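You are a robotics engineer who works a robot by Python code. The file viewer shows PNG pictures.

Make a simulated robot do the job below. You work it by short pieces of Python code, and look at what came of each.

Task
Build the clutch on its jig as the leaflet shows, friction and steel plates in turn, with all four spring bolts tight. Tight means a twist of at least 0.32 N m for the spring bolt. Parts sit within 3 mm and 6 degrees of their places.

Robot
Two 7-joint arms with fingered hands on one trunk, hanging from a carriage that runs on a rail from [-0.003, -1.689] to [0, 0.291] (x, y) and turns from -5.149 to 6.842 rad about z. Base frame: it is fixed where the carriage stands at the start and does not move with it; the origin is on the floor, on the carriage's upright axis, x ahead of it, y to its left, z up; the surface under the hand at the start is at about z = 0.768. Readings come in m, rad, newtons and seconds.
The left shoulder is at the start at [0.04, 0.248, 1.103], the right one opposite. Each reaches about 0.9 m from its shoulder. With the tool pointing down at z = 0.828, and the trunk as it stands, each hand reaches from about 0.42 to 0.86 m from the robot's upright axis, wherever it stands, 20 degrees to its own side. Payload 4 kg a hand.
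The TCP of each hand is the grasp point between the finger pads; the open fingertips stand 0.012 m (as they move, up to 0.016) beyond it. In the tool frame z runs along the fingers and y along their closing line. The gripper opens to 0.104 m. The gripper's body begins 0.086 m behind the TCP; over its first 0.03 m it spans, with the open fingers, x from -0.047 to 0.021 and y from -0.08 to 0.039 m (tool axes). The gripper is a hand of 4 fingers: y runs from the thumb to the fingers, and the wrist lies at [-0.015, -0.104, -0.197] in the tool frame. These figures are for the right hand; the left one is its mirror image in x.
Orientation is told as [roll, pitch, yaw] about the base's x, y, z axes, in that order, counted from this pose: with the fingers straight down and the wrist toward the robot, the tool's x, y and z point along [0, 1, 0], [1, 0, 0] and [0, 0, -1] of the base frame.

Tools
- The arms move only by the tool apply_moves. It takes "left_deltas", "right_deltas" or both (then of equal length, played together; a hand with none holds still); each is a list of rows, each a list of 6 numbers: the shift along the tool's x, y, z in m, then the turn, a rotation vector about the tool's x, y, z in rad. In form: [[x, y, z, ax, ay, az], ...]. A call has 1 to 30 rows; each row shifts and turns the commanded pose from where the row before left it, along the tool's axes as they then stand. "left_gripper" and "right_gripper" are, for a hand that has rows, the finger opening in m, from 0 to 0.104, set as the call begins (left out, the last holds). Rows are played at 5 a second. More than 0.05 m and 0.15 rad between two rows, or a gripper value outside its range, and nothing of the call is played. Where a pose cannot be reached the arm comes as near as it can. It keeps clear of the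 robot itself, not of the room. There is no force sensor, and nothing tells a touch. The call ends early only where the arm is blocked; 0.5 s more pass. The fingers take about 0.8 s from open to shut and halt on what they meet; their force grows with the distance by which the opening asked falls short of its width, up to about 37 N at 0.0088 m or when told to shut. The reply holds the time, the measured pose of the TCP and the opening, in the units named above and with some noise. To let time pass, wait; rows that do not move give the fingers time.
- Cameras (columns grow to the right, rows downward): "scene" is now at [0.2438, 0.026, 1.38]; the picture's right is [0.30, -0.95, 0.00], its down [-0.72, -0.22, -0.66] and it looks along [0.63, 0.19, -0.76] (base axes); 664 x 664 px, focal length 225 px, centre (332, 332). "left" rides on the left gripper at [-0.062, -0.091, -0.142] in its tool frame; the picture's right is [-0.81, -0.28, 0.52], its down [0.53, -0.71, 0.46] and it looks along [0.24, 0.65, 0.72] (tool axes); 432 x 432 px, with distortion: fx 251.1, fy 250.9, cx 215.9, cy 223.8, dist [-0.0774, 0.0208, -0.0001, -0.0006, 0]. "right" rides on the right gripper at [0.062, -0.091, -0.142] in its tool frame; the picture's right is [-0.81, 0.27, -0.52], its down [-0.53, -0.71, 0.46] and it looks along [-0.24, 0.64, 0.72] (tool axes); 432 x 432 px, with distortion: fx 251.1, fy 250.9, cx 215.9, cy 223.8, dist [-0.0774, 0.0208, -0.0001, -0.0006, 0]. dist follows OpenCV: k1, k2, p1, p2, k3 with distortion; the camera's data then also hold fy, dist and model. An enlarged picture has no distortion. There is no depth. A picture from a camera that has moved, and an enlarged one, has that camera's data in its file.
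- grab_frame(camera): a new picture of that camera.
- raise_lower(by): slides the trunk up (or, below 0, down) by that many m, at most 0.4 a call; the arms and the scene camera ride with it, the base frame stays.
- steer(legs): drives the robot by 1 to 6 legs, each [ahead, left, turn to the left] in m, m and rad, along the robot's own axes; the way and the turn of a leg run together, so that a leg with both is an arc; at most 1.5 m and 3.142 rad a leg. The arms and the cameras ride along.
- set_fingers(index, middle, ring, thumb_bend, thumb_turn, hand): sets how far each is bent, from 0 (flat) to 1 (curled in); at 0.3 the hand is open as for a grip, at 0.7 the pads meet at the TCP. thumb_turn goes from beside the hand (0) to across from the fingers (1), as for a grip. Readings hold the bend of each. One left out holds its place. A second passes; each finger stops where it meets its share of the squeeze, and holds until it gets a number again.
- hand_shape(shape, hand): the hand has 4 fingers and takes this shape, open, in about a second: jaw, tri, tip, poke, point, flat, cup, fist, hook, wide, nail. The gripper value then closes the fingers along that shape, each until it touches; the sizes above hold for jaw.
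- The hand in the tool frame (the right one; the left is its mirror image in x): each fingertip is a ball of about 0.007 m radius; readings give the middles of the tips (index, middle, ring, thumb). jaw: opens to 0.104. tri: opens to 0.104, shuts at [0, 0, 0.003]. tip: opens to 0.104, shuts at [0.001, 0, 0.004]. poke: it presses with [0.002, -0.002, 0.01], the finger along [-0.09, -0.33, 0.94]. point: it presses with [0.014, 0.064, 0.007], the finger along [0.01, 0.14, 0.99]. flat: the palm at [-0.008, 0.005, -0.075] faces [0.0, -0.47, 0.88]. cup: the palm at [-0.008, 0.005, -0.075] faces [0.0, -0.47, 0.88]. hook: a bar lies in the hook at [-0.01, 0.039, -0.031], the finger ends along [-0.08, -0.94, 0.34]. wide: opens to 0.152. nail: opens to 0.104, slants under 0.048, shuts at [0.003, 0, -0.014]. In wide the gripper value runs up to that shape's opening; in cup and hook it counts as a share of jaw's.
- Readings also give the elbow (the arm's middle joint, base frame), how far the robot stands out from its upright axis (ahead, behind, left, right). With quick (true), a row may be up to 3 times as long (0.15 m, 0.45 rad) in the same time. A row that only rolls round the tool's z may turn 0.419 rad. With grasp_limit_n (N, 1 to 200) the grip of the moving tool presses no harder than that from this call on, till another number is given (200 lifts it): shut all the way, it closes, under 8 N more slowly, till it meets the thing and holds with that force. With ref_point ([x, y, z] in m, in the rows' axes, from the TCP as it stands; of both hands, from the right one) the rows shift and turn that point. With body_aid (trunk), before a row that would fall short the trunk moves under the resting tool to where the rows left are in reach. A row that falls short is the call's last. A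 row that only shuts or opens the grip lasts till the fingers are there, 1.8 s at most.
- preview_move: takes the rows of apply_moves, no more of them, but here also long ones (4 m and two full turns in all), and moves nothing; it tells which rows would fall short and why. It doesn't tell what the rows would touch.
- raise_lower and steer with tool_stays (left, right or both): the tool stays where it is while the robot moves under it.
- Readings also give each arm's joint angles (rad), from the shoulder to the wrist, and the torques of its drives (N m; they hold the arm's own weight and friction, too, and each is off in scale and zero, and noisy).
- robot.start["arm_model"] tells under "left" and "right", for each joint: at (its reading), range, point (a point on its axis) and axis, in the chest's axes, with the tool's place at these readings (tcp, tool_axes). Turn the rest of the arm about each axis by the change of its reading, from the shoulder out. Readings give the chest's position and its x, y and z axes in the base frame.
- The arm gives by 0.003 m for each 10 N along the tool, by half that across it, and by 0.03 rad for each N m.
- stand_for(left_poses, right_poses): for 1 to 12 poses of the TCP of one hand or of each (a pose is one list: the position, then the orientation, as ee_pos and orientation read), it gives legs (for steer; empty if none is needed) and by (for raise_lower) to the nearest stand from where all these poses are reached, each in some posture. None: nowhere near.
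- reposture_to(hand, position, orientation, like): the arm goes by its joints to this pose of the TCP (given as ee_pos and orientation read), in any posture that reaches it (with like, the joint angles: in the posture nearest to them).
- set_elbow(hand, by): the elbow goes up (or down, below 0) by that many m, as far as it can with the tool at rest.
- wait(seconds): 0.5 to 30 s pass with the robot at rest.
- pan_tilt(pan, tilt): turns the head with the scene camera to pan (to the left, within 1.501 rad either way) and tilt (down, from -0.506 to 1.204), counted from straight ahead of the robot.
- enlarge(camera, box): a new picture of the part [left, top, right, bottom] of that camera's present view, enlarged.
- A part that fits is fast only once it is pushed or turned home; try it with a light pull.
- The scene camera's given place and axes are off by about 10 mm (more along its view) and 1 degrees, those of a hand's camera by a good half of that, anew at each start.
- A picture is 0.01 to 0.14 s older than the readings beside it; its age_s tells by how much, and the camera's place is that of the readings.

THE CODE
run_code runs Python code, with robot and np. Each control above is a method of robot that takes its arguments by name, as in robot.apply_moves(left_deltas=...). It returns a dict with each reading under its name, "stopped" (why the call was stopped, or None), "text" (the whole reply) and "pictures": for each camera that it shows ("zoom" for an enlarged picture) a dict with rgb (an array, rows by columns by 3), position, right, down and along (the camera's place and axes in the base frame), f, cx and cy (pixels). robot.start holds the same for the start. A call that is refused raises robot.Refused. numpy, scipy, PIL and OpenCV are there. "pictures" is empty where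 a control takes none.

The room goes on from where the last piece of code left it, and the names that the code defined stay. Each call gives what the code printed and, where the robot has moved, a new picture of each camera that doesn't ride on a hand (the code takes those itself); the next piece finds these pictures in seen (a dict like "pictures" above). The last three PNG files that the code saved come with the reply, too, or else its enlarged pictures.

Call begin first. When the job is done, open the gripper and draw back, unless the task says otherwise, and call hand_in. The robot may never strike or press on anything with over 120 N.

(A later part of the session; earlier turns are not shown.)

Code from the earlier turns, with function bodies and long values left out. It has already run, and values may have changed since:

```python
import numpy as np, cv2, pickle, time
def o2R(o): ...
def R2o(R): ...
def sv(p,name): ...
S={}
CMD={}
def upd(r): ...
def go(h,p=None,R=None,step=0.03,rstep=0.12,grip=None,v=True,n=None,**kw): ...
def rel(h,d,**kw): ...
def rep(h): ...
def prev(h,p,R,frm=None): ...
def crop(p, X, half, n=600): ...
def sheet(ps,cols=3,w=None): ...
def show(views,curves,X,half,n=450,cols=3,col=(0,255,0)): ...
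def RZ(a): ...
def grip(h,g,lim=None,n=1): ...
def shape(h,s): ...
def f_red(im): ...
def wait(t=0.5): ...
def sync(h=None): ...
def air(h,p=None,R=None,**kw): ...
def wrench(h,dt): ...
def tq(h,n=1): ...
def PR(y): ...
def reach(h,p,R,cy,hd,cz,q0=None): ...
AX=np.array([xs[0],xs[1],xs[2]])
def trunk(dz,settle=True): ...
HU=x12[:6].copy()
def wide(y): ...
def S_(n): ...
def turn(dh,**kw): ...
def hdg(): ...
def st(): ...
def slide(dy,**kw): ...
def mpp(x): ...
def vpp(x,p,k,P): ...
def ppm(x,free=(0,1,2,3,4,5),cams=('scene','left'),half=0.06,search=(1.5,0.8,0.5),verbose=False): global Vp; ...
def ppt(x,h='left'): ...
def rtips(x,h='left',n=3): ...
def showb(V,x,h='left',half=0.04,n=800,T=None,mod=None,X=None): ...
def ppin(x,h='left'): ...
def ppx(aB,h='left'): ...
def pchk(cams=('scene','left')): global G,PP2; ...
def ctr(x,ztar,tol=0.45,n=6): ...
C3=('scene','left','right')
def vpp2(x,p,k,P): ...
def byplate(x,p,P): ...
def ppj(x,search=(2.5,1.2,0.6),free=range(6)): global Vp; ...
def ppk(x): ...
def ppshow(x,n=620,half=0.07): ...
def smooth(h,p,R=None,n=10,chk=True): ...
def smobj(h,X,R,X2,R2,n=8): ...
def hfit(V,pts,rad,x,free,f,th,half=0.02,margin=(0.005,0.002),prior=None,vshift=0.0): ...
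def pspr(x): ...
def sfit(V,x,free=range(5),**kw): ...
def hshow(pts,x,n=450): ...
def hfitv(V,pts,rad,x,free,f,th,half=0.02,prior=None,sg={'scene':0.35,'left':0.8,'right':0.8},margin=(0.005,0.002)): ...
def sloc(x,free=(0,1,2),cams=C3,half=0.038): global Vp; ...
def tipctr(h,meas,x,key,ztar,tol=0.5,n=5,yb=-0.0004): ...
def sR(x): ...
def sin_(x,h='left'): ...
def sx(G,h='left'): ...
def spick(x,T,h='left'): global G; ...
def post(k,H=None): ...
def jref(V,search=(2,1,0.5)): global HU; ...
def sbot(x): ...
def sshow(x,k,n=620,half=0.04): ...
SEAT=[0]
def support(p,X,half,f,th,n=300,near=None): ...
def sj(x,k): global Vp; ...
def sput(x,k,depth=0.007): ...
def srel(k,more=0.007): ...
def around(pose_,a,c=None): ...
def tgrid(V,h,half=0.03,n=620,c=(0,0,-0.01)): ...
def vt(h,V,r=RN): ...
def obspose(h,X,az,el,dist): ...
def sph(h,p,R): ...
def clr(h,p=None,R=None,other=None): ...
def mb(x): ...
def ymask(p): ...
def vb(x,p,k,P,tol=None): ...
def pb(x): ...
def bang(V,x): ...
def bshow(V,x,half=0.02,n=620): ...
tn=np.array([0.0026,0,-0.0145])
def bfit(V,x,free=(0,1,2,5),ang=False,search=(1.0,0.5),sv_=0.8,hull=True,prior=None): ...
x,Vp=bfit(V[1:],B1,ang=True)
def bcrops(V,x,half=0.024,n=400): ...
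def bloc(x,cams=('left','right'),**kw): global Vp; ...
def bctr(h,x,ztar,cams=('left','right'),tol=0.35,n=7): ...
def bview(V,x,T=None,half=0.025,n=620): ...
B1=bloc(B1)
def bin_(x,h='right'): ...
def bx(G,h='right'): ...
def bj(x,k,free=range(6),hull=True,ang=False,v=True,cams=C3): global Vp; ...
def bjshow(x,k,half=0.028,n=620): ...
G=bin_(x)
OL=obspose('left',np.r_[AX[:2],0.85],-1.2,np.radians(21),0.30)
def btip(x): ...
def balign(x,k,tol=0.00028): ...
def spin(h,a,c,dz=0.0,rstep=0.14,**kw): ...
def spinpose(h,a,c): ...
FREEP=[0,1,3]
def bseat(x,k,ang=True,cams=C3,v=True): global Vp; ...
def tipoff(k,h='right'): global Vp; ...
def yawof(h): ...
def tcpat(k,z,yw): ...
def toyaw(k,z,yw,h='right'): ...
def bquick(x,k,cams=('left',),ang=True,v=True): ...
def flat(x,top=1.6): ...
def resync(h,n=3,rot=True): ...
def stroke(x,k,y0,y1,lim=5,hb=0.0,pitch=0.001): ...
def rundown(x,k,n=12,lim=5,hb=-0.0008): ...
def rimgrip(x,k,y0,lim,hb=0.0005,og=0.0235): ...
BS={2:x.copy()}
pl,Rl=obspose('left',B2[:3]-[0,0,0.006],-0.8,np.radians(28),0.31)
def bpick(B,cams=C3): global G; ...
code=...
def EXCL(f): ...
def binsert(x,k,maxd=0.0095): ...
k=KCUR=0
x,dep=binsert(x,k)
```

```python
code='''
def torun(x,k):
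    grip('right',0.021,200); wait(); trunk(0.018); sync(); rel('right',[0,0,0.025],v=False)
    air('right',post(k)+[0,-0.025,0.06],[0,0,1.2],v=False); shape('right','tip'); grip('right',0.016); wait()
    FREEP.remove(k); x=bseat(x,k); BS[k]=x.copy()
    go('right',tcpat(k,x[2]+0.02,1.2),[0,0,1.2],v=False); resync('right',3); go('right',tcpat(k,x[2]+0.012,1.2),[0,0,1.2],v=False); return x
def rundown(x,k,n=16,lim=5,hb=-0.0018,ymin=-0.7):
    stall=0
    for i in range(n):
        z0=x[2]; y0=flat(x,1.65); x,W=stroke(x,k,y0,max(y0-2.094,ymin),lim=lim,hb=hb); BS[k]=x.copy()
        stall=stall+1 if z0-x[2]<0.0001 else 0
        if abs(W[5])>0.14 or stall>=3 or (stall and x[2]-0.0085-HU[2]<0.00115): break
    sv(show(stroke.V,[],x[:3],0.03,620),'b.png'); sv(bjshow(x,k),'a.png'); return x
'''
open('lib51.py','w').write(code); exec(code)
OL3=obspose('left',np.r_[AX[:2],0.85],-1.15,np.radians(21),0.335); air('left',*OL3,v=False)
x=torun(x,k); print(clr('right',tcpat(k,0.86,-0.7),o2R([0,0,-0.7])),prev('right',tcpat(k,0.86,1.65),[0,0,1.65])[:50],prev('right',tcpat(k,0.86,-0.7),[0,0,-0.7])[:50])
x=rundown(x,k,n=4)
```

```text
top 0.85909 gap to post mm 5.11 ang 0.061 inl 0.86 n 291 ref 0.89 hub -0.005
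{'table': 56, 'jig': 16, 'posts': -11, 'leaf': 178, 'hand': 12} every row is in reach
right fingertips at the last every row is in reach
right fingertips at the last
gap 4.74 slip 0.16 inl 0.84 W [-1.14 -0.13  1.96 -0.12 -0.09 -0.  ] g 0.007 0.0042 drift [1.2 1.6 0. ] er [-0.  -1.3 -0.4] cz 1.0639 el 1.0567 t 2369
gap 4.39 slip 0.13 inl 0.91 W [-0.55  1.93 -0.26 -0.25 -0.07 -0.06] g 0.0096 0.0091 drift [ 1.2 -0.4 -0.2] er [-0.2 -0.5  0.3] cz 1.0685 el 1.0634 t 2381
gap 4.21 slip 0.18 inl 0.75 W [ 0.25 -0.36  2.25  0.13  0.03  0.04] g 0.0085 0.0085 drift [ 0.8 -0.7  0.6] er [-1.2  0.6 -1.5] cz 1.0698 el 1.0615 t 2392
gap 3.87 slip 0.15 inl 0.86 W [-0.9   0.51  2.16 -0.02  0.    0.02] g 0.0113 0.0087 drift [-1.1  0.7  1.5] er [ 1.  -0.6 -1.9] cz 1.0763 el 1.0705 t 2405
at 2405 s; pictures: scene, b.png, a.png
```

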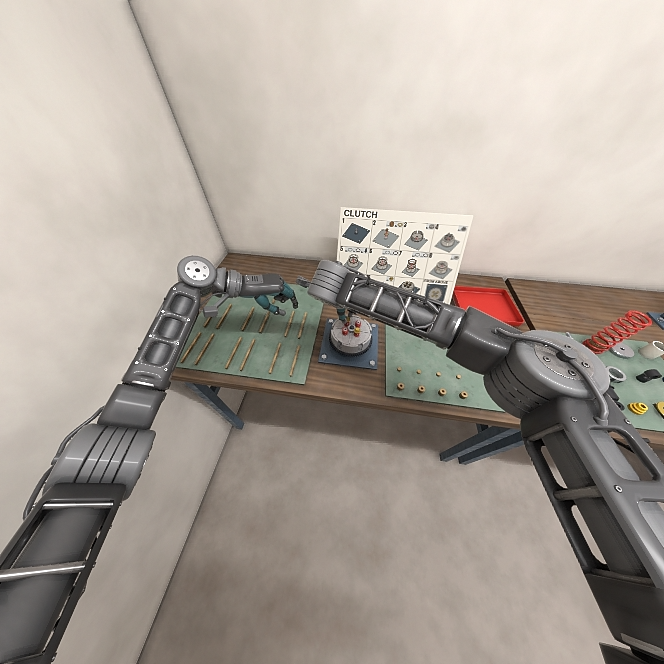

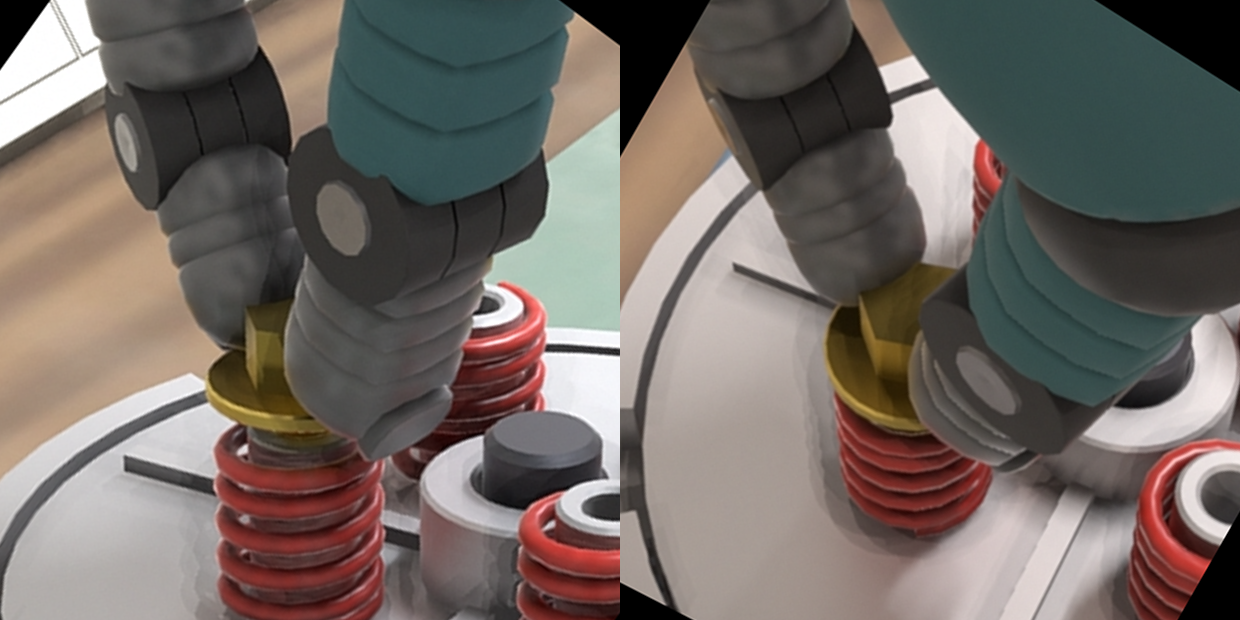

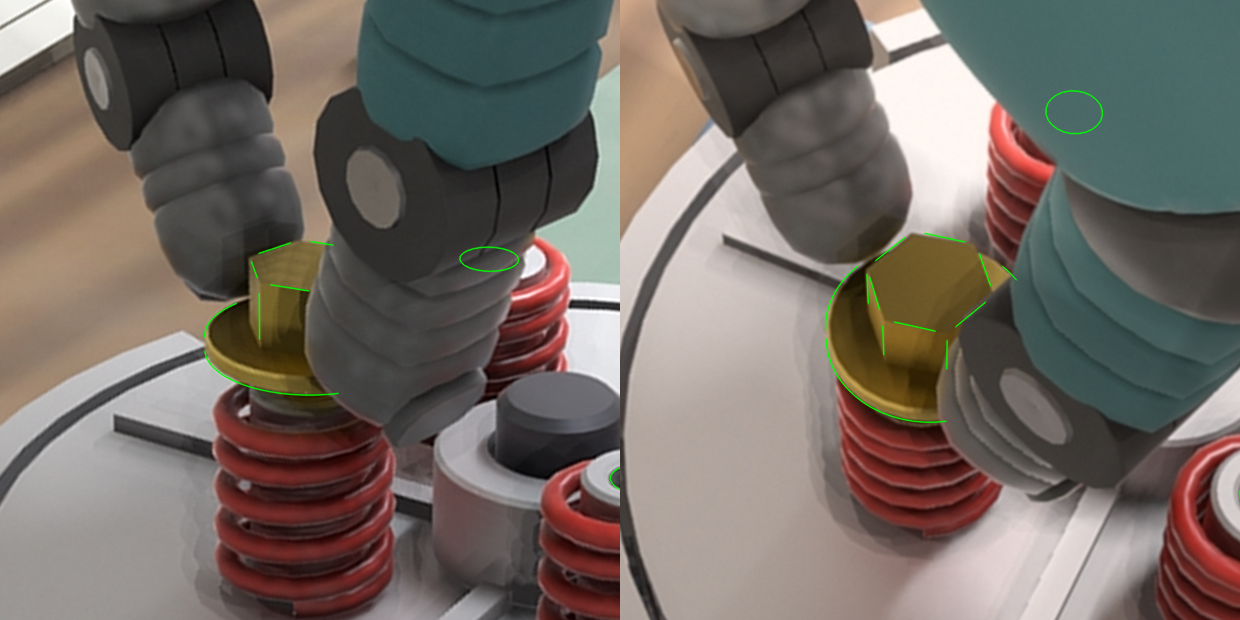

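```python
rep('left'); resync('left',2); OL3=obspose('left',np.r_[AX[:2],0.85],-1.2,np.radians(20),0.35); air('left',*OL3,v=False); print(clr('right',tcpat(k,0.86,-0.7),o2R([0,0,-0.7])))
x=rundown(x,k,n=13)
```

```text
left p [0.6529 0.2683 0.9011] o [ 0.003 -0.45  -1.149] err mm [-0.3  0.2  0. ] rad [0. 0. 0.] gap 0.0218
{'table': 56, 'jig': 16, 'posts': -11, 'leaf': 178, 'hand': 34}
gap 3.80 slip 0.14 inl 0.84 W [0.77 0.13 2.85 0.07 0.04 0.04] g 0.011 0.0084 drift [ 2.1 -0.4  1.6] er [-1.2  0.5 -0.7] cz 1.075 el 1.0545 t 2417
gap 3.07 slip 0.12 inl 0.80 W [-1.17  1.02  1.73  0.05 -0.08  0.04] g 0.0093 0.0096 drift [-0.9  1.1  0. ] er [ 1.9 -0.9 -0.4] cz 1.0832 el 1.0544 t 2430
gap 3.16 slip 0.11 inl 0.87 W [ 0.13  0.18  0.98  0.08 -0.    0.05] g 0.0131 0.0118 drift [ 1.2 -1.5 -1.1] er [-2.9  1.1  0.7] cz 1.086 el 1.0519 t 2440
gap 2.63 slip -0.12 inl 0.80 W [-2.11  1.04  0.85 -0.14 -0.08 -0.01] g 0.0134 0.0125 drift [-0.7  0.8  0.3] er [ 2.1 -1.   0.1] cz 1.0852 el 1.0606 t 2452
gap 2.70 slip -0.04 inl 0.87 W [-0.55 -0.29  1.21  0.06 -0.    0.06] g 0.0125 0.0107 drift [ 1.   0.1 -0.4] er [-1.8  0.2  0.1] cz 1.0829 el 1.056 t 2464
gap 2.32 slip 0.20 inl 0.91 W [-0.28 -0.02  1.87  0.02 -0.01  0.03] g 0.0104 0.0101 drift [-0.2 -0.5  0.6] er [0.4 0.3 0.4] cz 1.0833 el 1.0633 t 2477
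gap 1.44 slip -0.19 inl 0.69 W [-2.65  1.07  1.22 -0.07 -0.07 -0.03] g 0.0125 0.0122 drift [ 0.4  0.4 -0.1] er [ 0.5 -0.3  0.6] cz 1.083 el 1.0663 t 2489
gap 1.77 slip -0.14 inl 0.80 W [1.77 0.53 3.48 0.18 0.04 0.  ] g 0.0117 0.0096 drift [1.7 1.1 0.8] er [-2.9  1.1 -1.4] cz 1.0871 el 1.0613 t 2502
gap 1.78 slip -0.13 inl 0.86 W [ 0.21  1.65  3.07 -0.04 -0.   -0.01] g 0.0133 0.0071 drift [-0.2  0.1 -1.6] er [-0.   0.3  0.7] cz 1.0897 el 1.0661 t 2513
gap 1.45 slip 0.16 inl 0.90 W [-0.18  1.16  0.81 -0.13 -0.04 -0.03] g 0.0064 0.0054 drift [ 0.4 -0.  -0.8] er [-0.1  0.7  0.5] cz 1.0887 el 1.066 t 2526
gap 1.00 slip 0.11 inl 0.92 W [ 0.97  0.96  1.62 -0.05 -0.   -0.04] g 0.0079 0.0074 drift [-0.4  0.2  1. ] er [-0.2  0.5 -0.7] cz 1.0874 el 1.0863 t 2539
gap 1.06 slip 0.13 inl 0.93 W [ 1.24  0.3   1.67 -0.05 -0.02 -0.08] g 0.0077 0.0082 drift [-0.5 -0.7 -0.3] er [-0.5  0.2  0.4] cz 1.0886 el 1.0669 t 2549
at 2549 s; pictures: scene, b.png, a.png
```

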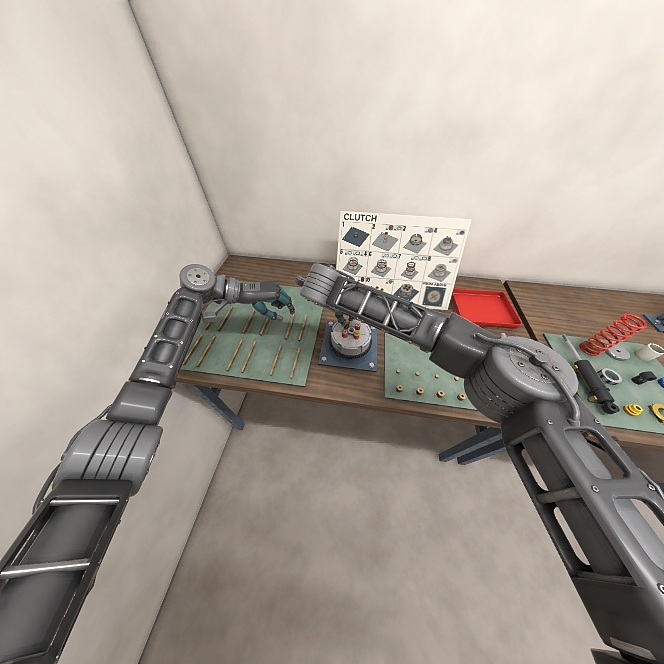

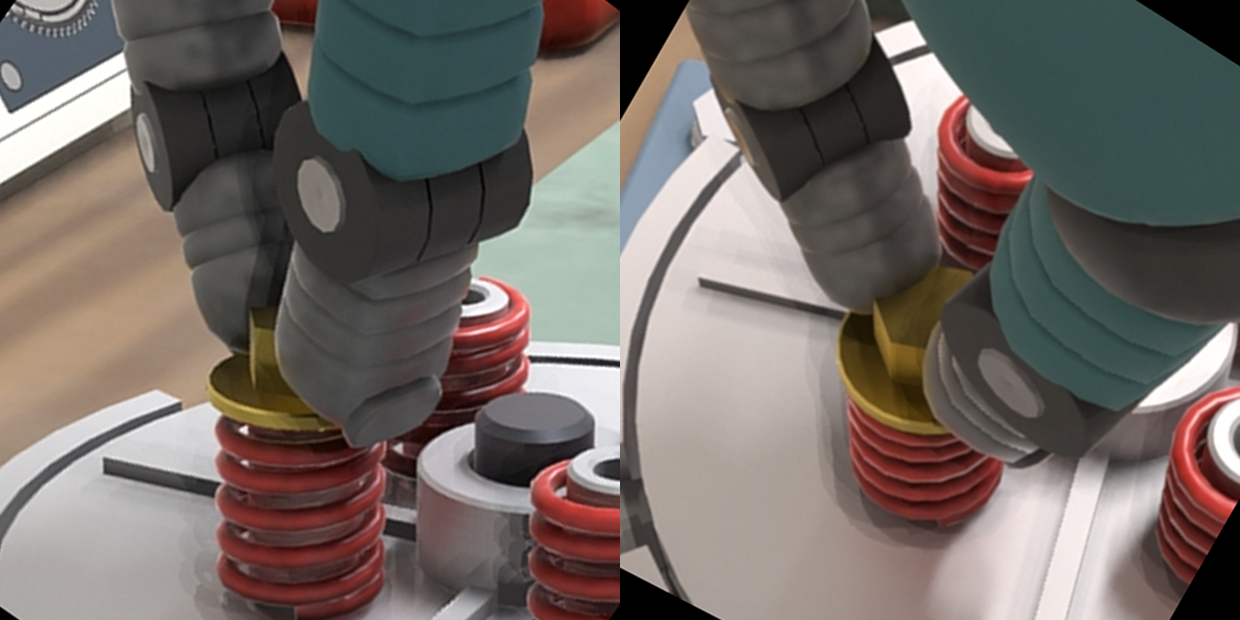

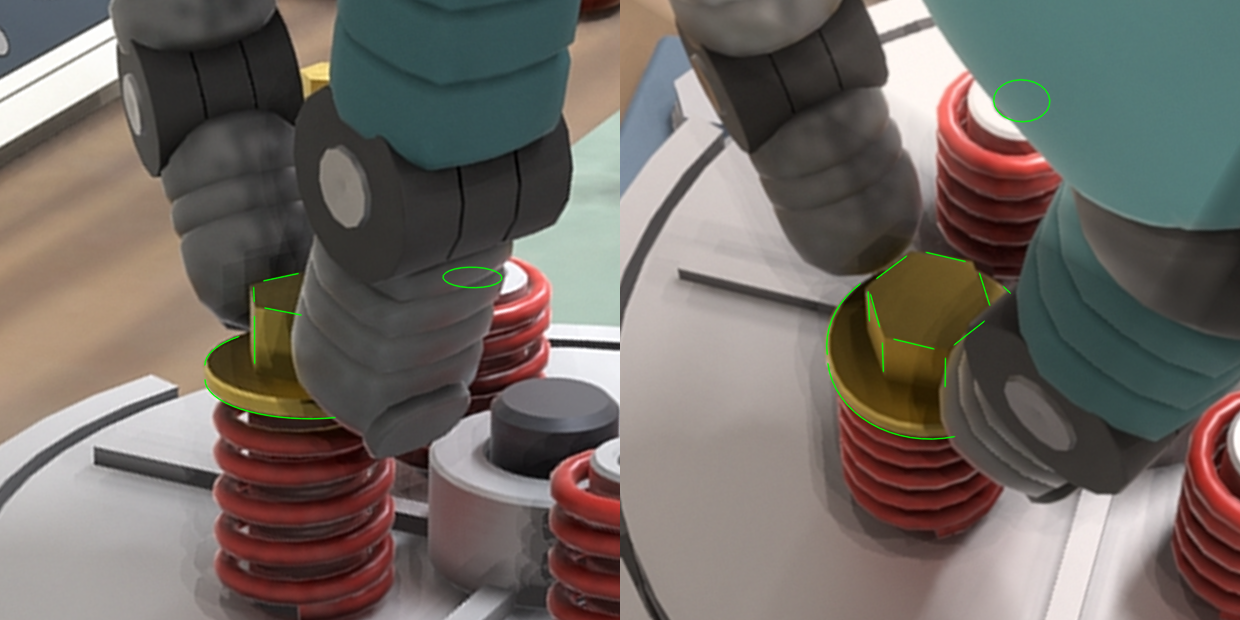

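```python
import datetime,os,inspect
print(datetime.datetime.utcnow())
print(os.getcwd()); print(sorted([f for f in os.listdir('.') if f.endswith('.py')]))
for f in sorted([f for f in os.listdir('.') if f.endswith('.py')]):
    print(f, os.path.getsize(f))
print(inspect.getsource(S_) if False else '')
rep()
```

```text
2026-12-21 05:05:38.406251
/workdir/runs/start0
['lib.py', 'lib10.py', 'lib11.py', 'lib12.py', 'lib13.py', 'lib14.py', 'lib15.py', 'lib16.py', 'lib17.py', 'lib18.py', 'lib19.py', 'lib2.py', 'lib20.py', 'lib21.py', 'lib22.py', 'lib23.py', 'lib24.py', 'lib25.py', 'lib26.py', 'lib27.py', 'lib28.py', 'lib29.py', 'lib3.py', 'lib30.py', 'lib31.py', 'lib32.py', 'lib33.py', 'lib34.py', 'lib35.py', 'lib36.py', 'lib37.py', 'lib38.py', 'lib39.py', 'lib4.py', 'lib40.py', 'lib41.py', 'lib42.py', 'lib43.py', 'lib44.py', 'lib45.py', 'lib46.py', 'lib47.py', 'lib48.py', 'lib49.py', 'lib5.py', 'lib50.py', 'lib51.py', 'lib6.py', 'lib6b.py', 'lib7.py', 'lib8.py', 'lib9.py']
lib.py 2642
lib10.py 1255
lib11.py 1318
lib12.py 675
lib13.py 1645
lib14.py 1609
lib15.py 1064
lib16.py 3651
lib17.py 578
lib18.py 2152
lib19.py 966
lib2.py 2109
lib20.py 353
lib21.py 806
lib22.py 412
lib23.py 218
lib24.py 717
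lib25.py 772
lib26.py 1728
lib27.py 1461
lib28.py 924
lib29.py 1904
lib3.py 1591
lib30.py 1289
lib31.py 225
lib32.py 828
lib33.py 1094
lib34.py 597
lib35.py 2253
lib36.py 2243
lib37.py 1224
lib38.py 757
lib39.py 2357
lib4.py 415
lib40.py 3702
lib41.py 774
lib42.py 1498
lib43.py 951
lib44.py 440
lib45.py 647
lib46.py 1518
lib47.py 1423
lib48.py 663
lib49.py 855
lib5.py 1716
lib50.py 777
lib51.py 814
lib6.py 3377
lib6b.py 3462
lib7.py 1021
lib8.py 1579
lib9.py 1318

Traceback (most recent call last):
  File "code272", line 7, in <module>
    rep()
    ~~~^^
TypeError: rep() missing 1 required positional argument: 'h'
at 2549 s; pictures: none, as the robot has not moved
```

```python
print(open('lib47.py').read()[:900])
for n in ['obspose','clr','air','turn','slide','st','reach','okgo','smooth','trunk','resync','flat','bseat','tipoff']:
    try: S_(n)
    except Exception as e: print(n,'ERR',e)
```

```text
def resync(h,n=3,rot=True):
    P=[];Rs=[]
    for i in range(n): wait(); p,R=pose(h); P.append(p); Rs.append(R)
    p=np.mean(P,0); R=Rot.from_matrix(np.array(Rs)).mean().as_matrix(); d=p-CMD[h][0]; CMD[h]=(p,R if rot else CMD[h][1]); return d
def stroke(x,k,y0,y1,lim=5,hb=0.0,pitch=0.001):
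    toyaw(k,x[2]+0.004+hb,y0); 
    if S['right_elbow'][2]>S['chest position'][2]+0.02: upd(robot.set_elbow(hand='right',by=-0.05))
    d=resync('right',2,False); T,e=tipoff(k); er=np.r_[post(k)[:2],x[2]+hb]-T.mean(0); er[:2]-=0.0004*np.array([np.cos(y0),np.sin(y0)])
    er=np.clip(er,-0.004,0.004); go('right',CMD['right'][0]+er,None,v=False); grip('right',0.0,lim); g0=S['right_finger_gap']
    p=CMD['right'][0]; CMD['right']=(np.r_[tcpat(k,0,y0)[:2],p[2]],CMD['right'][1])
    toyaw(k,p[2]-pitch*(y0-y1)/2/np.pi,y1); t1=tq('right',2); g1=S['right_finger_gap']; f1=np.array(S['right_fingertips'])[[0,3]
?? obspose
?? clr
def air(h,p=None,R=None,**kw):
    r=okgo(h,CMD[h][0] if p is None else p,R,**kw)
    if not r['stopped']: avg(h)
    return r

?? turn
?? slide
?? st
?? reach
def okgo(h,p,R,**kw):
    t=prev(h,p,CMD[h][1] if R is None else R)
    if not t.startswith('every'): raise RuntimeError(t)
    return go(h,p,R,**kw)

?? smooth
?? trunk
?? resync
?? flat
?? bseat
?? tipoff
at 2549 s; pictures: none, as the robot has not moved
```

```python
import glob, ast
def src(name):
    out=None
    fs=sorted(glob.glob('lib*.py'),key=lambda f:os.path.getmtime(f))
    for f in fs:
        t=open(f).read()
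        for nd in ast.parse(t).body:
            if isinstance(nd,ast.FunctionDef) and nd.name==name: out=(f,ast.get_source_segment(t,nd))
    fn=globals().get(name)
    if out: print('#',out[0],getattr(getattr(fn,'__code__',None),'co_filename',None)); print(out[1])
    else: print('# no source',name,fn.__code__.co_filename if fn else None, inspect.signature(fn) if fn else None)
for n in ['obspose','clr','turn','slide','st','reach','smooth','smobj','trunk','flat','bseat','tipoff','views','go2','wrench','tq','align','setf','totool']: src(n)
```

```text
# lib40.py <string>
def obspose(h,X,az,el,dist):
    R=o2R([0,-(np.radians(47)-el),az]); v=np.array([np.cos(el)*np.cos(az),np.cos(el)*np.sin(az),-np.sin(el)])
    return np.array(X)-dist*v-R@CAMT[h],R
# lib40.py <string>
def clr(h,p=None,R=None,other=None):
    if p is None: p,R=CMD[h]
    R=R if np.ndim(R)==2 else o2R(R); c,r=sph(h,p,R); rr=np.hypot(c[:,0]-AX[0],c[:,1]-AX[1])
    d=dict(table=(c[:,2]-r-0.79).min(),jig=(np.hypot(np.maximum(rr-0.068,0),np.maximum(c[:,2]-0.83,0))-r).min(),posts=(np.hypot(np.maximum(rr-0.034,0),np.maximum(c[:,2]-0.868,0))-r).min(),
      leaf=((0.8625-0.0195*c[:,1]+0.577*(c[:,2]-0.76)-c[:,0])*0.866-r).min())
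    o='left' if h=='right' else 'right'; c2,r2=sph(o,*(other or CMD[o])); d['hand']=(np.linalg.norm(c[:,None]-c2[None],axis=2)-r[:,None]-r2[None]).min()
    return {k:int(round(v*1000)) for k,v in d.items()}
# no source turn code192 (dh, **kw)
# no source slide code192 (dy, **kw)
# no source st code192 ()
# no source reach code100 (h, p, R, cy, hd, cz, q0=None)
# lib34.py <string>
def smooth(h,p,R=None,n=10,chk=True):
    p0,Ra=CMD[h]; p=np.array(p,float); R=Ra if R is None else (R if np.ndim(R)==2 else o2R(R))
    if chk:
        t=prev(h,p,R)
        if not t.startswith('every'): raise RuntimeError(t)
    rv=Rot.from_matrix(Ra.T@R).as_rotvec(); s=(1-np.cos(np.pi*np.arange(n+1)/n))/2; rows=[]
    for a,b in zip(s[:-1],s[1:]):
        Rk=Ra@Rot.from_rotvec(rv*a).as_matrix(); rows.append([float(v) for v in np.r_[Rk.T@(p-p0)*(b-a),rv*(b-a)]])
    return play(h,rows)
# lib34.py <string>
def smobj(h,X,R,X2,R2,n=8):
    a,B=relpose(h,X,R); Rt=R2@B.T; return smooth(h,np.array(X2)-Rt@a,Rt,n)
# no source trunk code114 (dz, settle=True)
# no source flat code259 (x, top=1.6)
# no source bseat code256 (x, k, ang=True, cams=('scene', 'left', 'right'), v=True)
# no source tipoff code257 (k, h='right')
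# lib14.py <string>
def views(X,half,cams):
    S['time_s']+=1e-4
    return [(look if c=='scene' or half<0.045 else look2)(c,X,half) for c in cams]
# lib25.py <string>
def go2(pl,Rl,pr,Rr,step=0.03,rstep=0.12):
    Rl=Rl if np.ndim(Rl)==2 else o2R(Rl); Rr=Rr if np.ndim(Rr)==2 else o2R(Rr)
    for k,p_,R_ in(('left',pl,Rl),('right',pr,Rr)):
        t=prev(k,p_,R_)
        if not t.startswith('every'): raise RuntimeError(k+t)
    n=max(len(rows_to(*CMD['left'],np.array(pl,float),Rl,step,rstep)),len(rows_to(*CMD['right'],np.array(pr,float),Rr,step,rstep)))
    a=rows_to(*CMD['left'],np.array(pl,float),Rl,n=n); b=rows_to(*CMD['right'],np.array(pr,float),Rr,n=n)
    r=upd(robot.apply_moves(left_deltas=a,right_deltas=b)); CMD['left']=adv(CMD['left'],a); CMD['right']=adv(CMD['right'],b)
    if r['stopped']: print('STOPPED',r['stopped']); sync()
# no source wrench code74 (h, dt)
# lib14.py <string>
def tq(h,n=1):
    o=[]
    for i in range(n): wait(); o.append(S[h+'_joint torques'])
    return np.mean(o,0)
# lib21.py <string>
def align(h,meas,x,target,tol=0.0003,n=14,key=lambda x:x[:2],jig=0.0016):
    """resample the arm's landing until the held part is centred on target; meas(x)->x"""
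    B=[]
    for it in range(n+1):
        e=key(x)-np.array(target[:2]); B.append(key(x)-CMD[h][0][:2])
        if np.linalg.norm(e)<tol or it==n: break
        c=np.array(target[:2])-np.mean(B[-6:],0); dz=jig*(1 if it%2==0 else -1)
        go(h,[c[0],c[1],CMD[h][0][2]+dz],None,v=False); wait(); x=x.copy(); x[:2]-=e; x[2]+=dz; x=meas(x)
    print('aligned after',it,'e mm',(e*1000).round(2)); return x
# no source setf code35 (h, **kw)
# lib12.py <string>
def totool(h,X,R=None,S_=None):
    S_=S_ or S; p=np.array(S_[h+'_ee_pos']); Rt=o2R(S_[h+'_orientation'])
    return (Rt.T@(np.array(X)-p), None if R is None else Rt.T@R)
at 2549 s; pictures: none, as the robot has not moved
```

```python
rel('right',[0,0,0.03]); toyaw(0,0.895,0.3); wait(); st()
for kk in (0,2):
    KCUR=kk; BS[kk]=bseat(BS[kk],kk)
print(BS)
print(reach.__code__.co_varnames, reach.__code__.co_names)
print(reach('right',np.array([0.8157,0.0457,0.79]),o2R([0.12,0,0.55]),0.046,0.231,1.089))
p=robot.grab_frame(camera='scene')['pictures']['scene']; sv(cv2.resize(p['rgb'],(1000,1000)),'a.png')
```

```text
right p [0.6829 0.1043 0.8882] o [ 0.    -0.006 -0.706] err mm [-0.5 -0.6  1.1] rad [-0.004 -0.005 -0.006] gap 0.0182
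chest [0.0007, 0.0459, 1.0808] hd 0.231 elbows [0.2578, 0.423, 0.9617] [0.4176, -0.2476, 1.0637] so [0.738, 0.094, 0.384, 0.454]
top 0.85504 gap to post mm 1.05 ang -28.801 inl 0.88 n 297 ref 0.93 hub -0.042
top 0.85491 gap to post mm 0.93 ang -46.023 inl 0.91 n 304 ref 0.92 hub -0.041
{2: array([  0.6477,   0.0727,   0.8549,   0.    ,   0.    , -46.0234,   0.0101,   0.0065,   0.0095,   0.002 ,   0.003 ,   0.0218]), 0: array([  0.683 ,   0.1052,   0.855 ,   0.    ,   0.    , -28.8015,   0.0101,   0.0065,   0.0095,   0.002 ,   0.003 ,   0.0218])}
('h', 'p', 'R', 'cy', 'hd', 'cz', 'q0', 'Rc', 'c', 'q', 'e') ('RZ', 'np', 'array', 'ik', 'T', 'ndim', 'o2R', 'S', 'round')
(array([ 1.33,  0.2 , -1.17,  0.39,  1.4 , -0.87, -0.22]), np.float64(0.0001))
at 2552 s; pictures: scene, a.png
```

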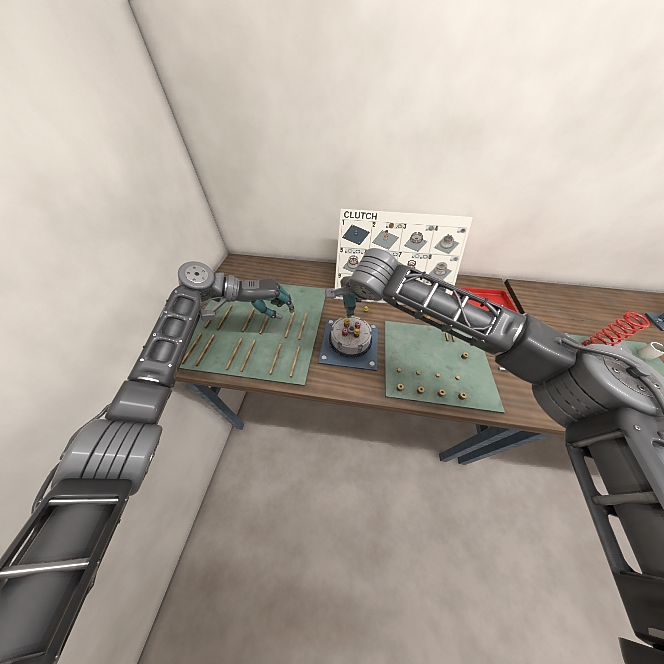

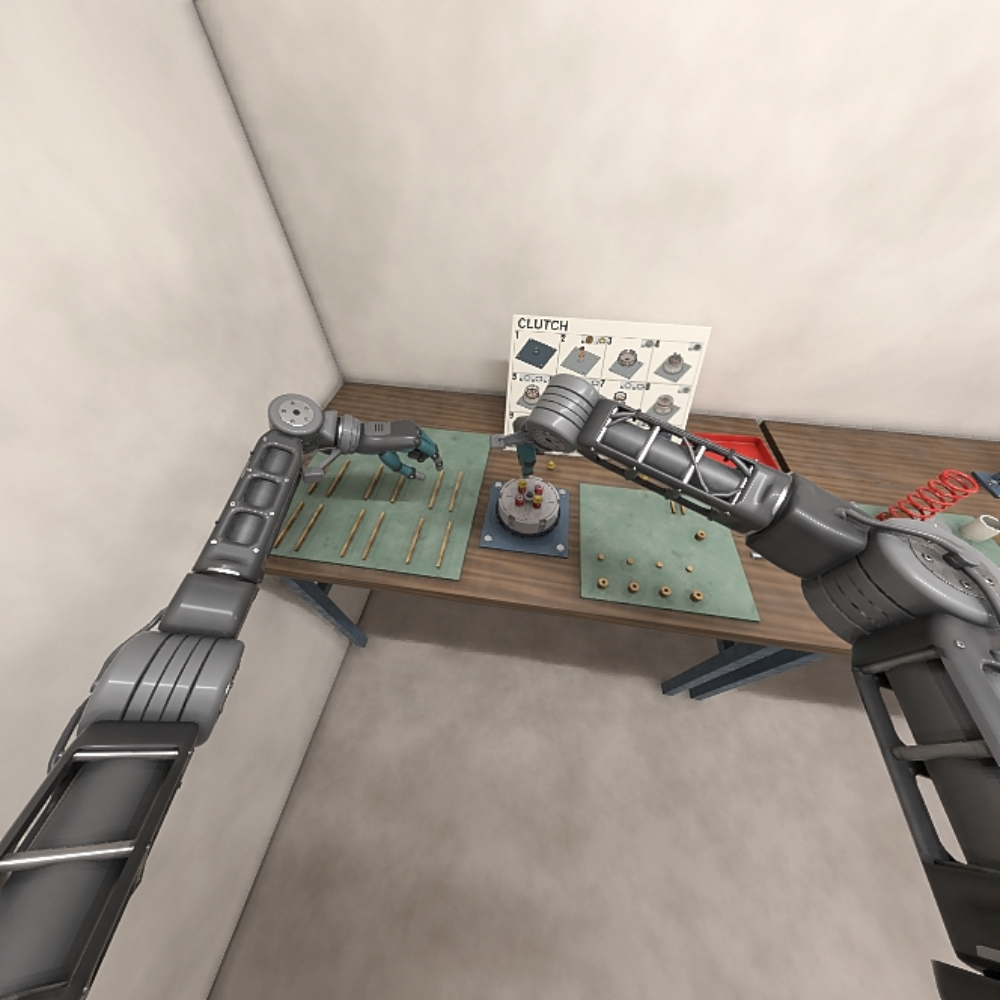

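```python
Bp=np.array([0.8157,0.0457,0.782])
for yw in (0.4,0.55,0.75,0.95,1.2):
    R=o2R([0.12,0,yw]); p=Bp+[0,0,0.025]-R@tn; pl=Bp+[0,0,-0.004]-R@tn
    print('yaw',yw,clr('right',p,R),clr('right',pl,R))
    for cy,hd,cz in((0.046,0.231,1.08),(0.046,0.35,1.08),(0.1,0.3,1.08),(0.046,0.231,1.04)):
        q,e=reach('right',p,R,cy,hd,cz); print('   ',cy,hd,cz,q,round(e,4))
R=o2R([0.12,0,0.75]); p=Bp+[0,0,0.025]-R@tn
for az in(-0.5,-0.7,-0.9,-1.1):
  for el,d in((27,0.31),(32,0.33)):
    O=obspose('left',Bp-[0,0,0.006],az,np.radians(el),d); q,e=reach('left',O[0],O[1],0.046,0.231,1.08); print(az,el,O[0].round(3),clr('left',O[0],O[1],other=(p,R)),q,round(e,4))
```

```text
yaw 0.4 {'table': -12, 'jig': 44, 'posts': 48, 'leaf': 20, 'hand': 176} {'table': -41, 'jig': 40, 'posts': 22, 'leaf': 6, 'hand': 178}
    0.046 0.231 1.08 [ 1.33  0.29 -1.23  0.6   1.26 -0.87  0.14] 0.0
    0.046 0.35 1.08 [ 1.28  0.57 -1.26  0.9   1.22 -0.88  0.31] 0.0
    0.1 0.3 1.08 [ 1.28  0.59 -1.25  0.89  1.29 -0.88  0.2 ] 0.0
    0.046 0.231 1.04 [ 1.38  0.32 -1.23  0.66  1.25 -0.94  0.17] 0.0
yaw 0.55 {'table': -12, 'jig': 49, 'posts': 53, 'leaf': 20, 'hand': 191} {'table': -41, 'jig': 46, 'posts': 29, 'leaf': 5, 'hand': 193}
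    0.046 0.231 1.08 [ 1.34  0.22 -1.17  0.43  1.4  -0.89 -0.19] 0.0001
    0.046 0.35 1.08 [ 1.28  0.55 -1.23  0.82  1.36 -0.89  0.04] 0.0
    0.1 0.3 1.08 [ 1.28  0.56 -1.21  0.79  1.42 -0.9  -0.08] 0.0
    0.046 0.231 1.04 [ 1.39  0.26 -1.18  0.52  1.38 -0.95 -0.12] 0.0
yaw 0.75 {'table': -12, 'jig': 57, 'posts': 62, 'leaf': 20, 'hand': 212} {'table': -41, 'jig': 54, 'posts': 42, 'leaf': 6, 'hand': 213}
    0.046 0.231 1.08 [ 1.32  0.23 -1.07  0.43  1.44 -0.97 -0.45] 0.0143
    0.046 0.35 1.08 [ 1.29  0.47 -1.16  0.64  1.52 -0.95 -0.34] 0.0
    0.1 0.3 1.08 [ 1.3   0.47 -1.14  0.59  1.56 -0.99 -0.46] 0.0
    0.046 0.231 1.04 [ 1.4   0.17 -0.98  0.31  1.38 -1.04 -0.5 ] 0.0083
yaw 0.95 {'table': -12, 'jig': 65, 'posts': 76, 'leaf': 22, 'hand': 231} {'table': -41, 'jig': 62, 'posts': 58, 'leaf': 8, 'hand': 233}
    0.046 0.231 1.08 [ 1.31  0.26 -1.11  0.46  1.59 -1.06 -0.67] 0.0374
    0.046 0.35 1.08 [ 1.37  0.25 -0.86  0.18  1.45 -1.09 -0.83] 0.001
    0.1 0.3 1.08 [ 1.4   0.23 -0.87  0.07  1.49 -1.13 -0.96] 0.0071
    0.046 0.231 1.04 [ 1.37  0.26 -1.09  0.46  1.56 -1.11 -0.64] 0.0314
yaw 1.2 {'table': -12, 'jig': 74, 'posts': 95, 'leaf': 26, 'hand': 230} {'table': -41, 'jig': 67, 'posts': 81, 'leaf': 11, 'hand': 237}
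    0.046 0.231 1.08 [ 1.41  0.08 -1.1   0.06  1.73 -1.23 -1.12] 0.0683
    0.046 0.35 1.08 [ 1.41  0.21 -1.    0.06  1.66 -1.24 -1.13] 0.037
    0.1 0.3 1.08 [ 1.41  0.23 -1.02  0.06  1.68 -1.28 -1.19] 0.0419
    0.046 0.231 1.04 [ 1.37  0.27 -1.11  0.46  1.68 -1.24 -0.88] 0.0574
-0.5 27 [0.721 0.168 0.814] {'table': 4, 'jig': 17, 'posts': 36, 'leaf': 123, 'hand': 100} [ 1.01  0.14 -0.87  1.07  0.88 -0.76 -0.11] 0.0
-0.5 32 [0.709 0.175 0.837] {'table': 28, 'jig': 19, 'posts': 48, 'leaf': 143, 'hand': 107} [ 1.07  0.16 -0.9   1.11  0.9  -0.89 -0.05] 0.0
-0.7 27 [0.747 0.185 0.814] {'table': 4, 'jig': 48, 'posts': 66, 'leaf': 102, 'hand': 100} [ 1.13  0.02 -0.74  0.68  1.26 -0.81 -0.73] 0.0
-0.7 32 [0.737 0.193 0.837] {'table': 28, 'jig': 48, 'posts': 76, 'leaf': 121, 'hand': 108} [ 1.18  0.05 -0.8   0.73  1.22 -0.91 -0.6 ] 0.0
-0.9 27 [0.776 0.196 0.814] {'table': 4, 'jig': 74, 'posts': 96, 'leaf': 79, 'hand': 95} [ 1.35 -0.18 -0.65  0.06  1.56 -0.95 -1.32] 0.0541
-0.9 32 [0.768 0.206 0.837] {'table': 28, 'jig': 74, 'posts': 103, 'leaf': 97, 'hand': 108} [ 1.41 -0.17 -0.71  0.06  1.5  -1.01 -1.22] 0.0457
-1.1 27 [0.806 0.2   0.814] {'table': 4, 'jig': 98, 'posts': 125, 'leaf': 56, 'hand': 89} [ 1.35 -0.18 -0.65  0.06  1.56 -1.13 -1.46] 0.1188
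-1.1 32 [0.801 0.212 0.837] {'table': 28, 'jig': 100, 'posts': 128, 'leaf': 71, 'hand': 102} [ 1.4  -0.17 -0.71  0.06  1.51 -1.17 -1.38] 0.1109
at 2552 s; pictures: none, as the robot has not moved
```

```python
sync(); rel('right',[0,0,0.02],v=False); shape('right','nail'); grip('right',0.021,200); wait()
turn(0.10,tool_stays='both'); st(); sync()
R=o2R([0.12,0,0.6]); p=Bp+[0,0,0.025]-R@tn
print(prev('right',p+[-0.03,0,0.09],R)); 
O=obspose('left',Bp-[0,0,0.006],-0.6,np.radians(27),0.31); print(clr('left',O[0],O[1],other=(p,R)),prev('left',O[0]+[0,0,0.0],O[1])); print(CMD['left'][0],R2o(CMD['left'][1]))
```

```text
chest [0.0006, 0.0452, 1.0744] hd 0.332 elbows [0.2562, 0.3939, 1.001] [0.4349, -0.2552, 1.0604] so [0.752, 0.094, 0.32, 0.501]
chest [0.0006, 0.0452, 1.0744] hd 0.332 elbows [0.2562, 0.3939, 1.001] [0.4349, -0.2552, 1.0604] so [0.752, 0.094, 0.32, 0.501]
every row is in reach
right fingertips at the last pose, as now bent (base frame): [[0.8, 0.057, 0.896], [0.791, 0.031, 0.927], [0.798, 0.015, 0.933], [0.771, 0.035, 0.897]]
{'table': 4, 'jig': 33, 'posts': 51, 'leaf': 113, 'hand': 99} every row is in reach
left fingertips at the last pose, as now bent (base frame): [[0.749, 0.168, 0.817], [0.722, 0.197, 0.857], [0.726, 0.214, 0.864], [0.718, 0.189, 0.805]]
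[0.6571 0.2806 0.8848] [-0.005 -0.474 -1.194]
at 2558 s; pictures: scene
```

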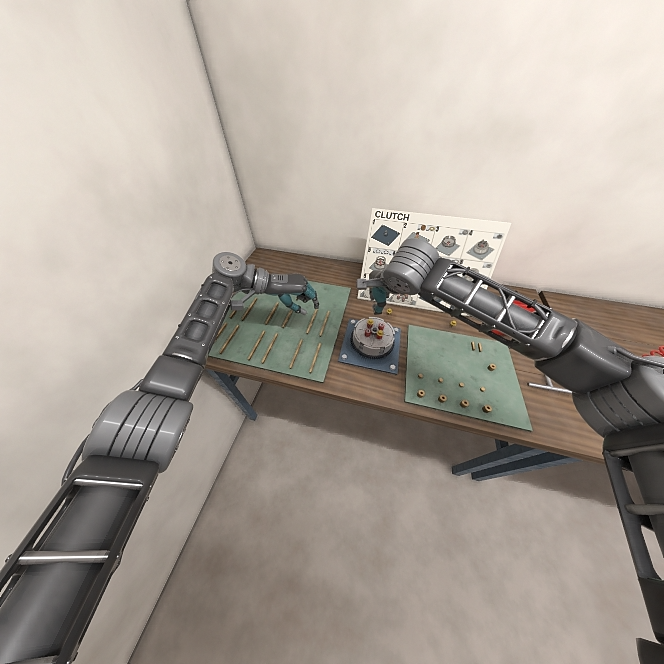

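```python
air('right',p+[-0.01,0,0.09],R,v=False); air('right',p+[0,0,0.012],R)
O=obspose('left',Bp-[0,0,0.006],-0.6,np.radians(33),0.33); print(clr('left',O[0],O[1]))
air('left',O[0],O[1]); st()
vb.floor=None; B=B1.copy(); B[:3]=Bp; B[3:6]=0
B=bloc(B,C3,ang=True); print(B[:6].round(4),bfit.inl)
T=vt('right',Vp); print(T.round(4)); sv(bview(Vp,B,T,half=0.035),'a.png')
```

```text
right p [0.8162 0.0462 0.804 ] o [0.118 0.003 0.602] err mm [ 0.   1.2 -0.3] rad [-0.003  0.001  0.002] gap 0.0207
{'table': 31, 'jig': 35, 'posts': 63, 'leaf': 133, 'hand': 104}
left p [0.7218 0.1841 0.8392] o [-0.005 -0.244 -0.602] err mm [-1.7  0.2 -0.8] rad [-0.004  0.003 -0.003] gap 0.0218
chest [0.0003, 0.0464, 1.0543] hd 0.332 elbows [0.2672, 0.352, 0.9673] [0.4401, -0.2088, 0.9959] so [0.831, 0.094, 0.314, 0.454]
[ 0.8133  0.0467  0.7846  0.      0.     -0.0191] 0.863481228668942
[[0.8277 0.0566 0.8176]
 [0.7992 0.0362 0.8203]]
at 2562 s; pictures: scene, a.png
```

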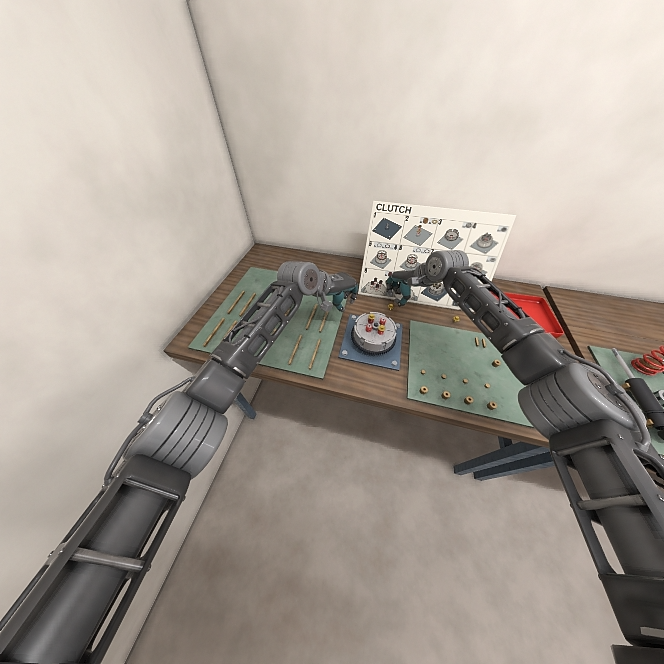

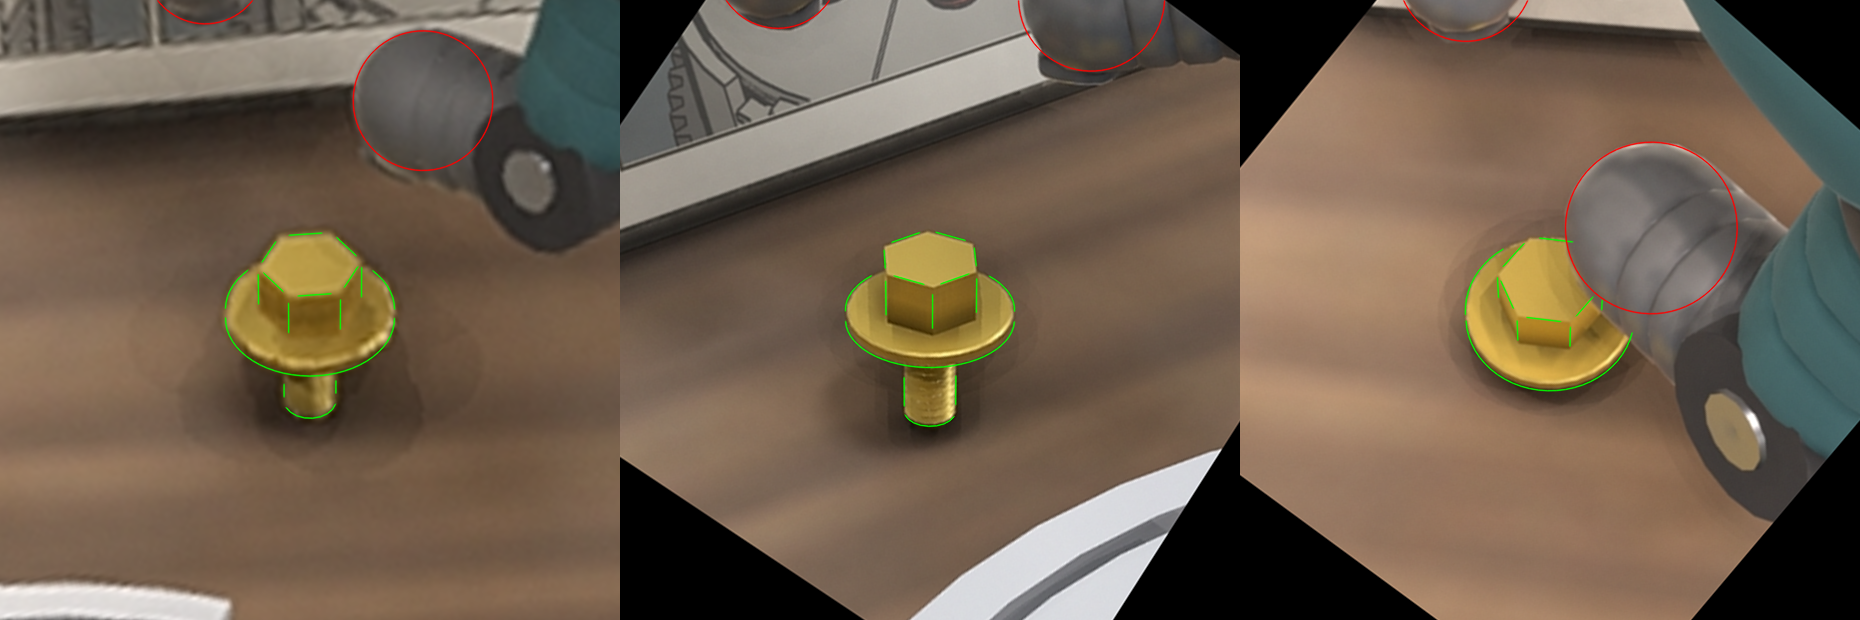

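```python
B,T=bctr('right',B,17,C3)
pL=robot.grab_frame(camera='left')['pictures']['left']; pL['cam']='left'
q=crop(pL,B[:3]+[0.01,0,0.03],0.09,620)
sv(np.vstack([bview(Vp,B,T,half=0.035),sheet([q,q,q],3)]),'a.png'); print(clr('right'),clr('left')); st()
```

```text
bolt [0.8132 0.0465 0.785 ] inl 0.88 tips off along -0.10 across -0.56 h [40.2 43.1] dist 35.2
bolt [0.8128 0.0467 0.7857] inl 0.84 tips off along 0.07 across -0.15 h [16.9 19.1] dist 35.7
{'table': -24, 'jig': 48, 'posts': 44, 'leaf': 14, 'hand': 98} {'table': 31, 'jig': 34, 'posts': 62, 'leaf': 134, 'hand': 98}
chest [0.0006, 0.046, 1.0543] hd 0.332 elbows [0.2662, 0.3513, 0.9663] [0.4369, -0.2017, 0.9825] so [0.831, 0.094, 0.314, 0.45]
at 2564 s; pictures: scene, a.png
```

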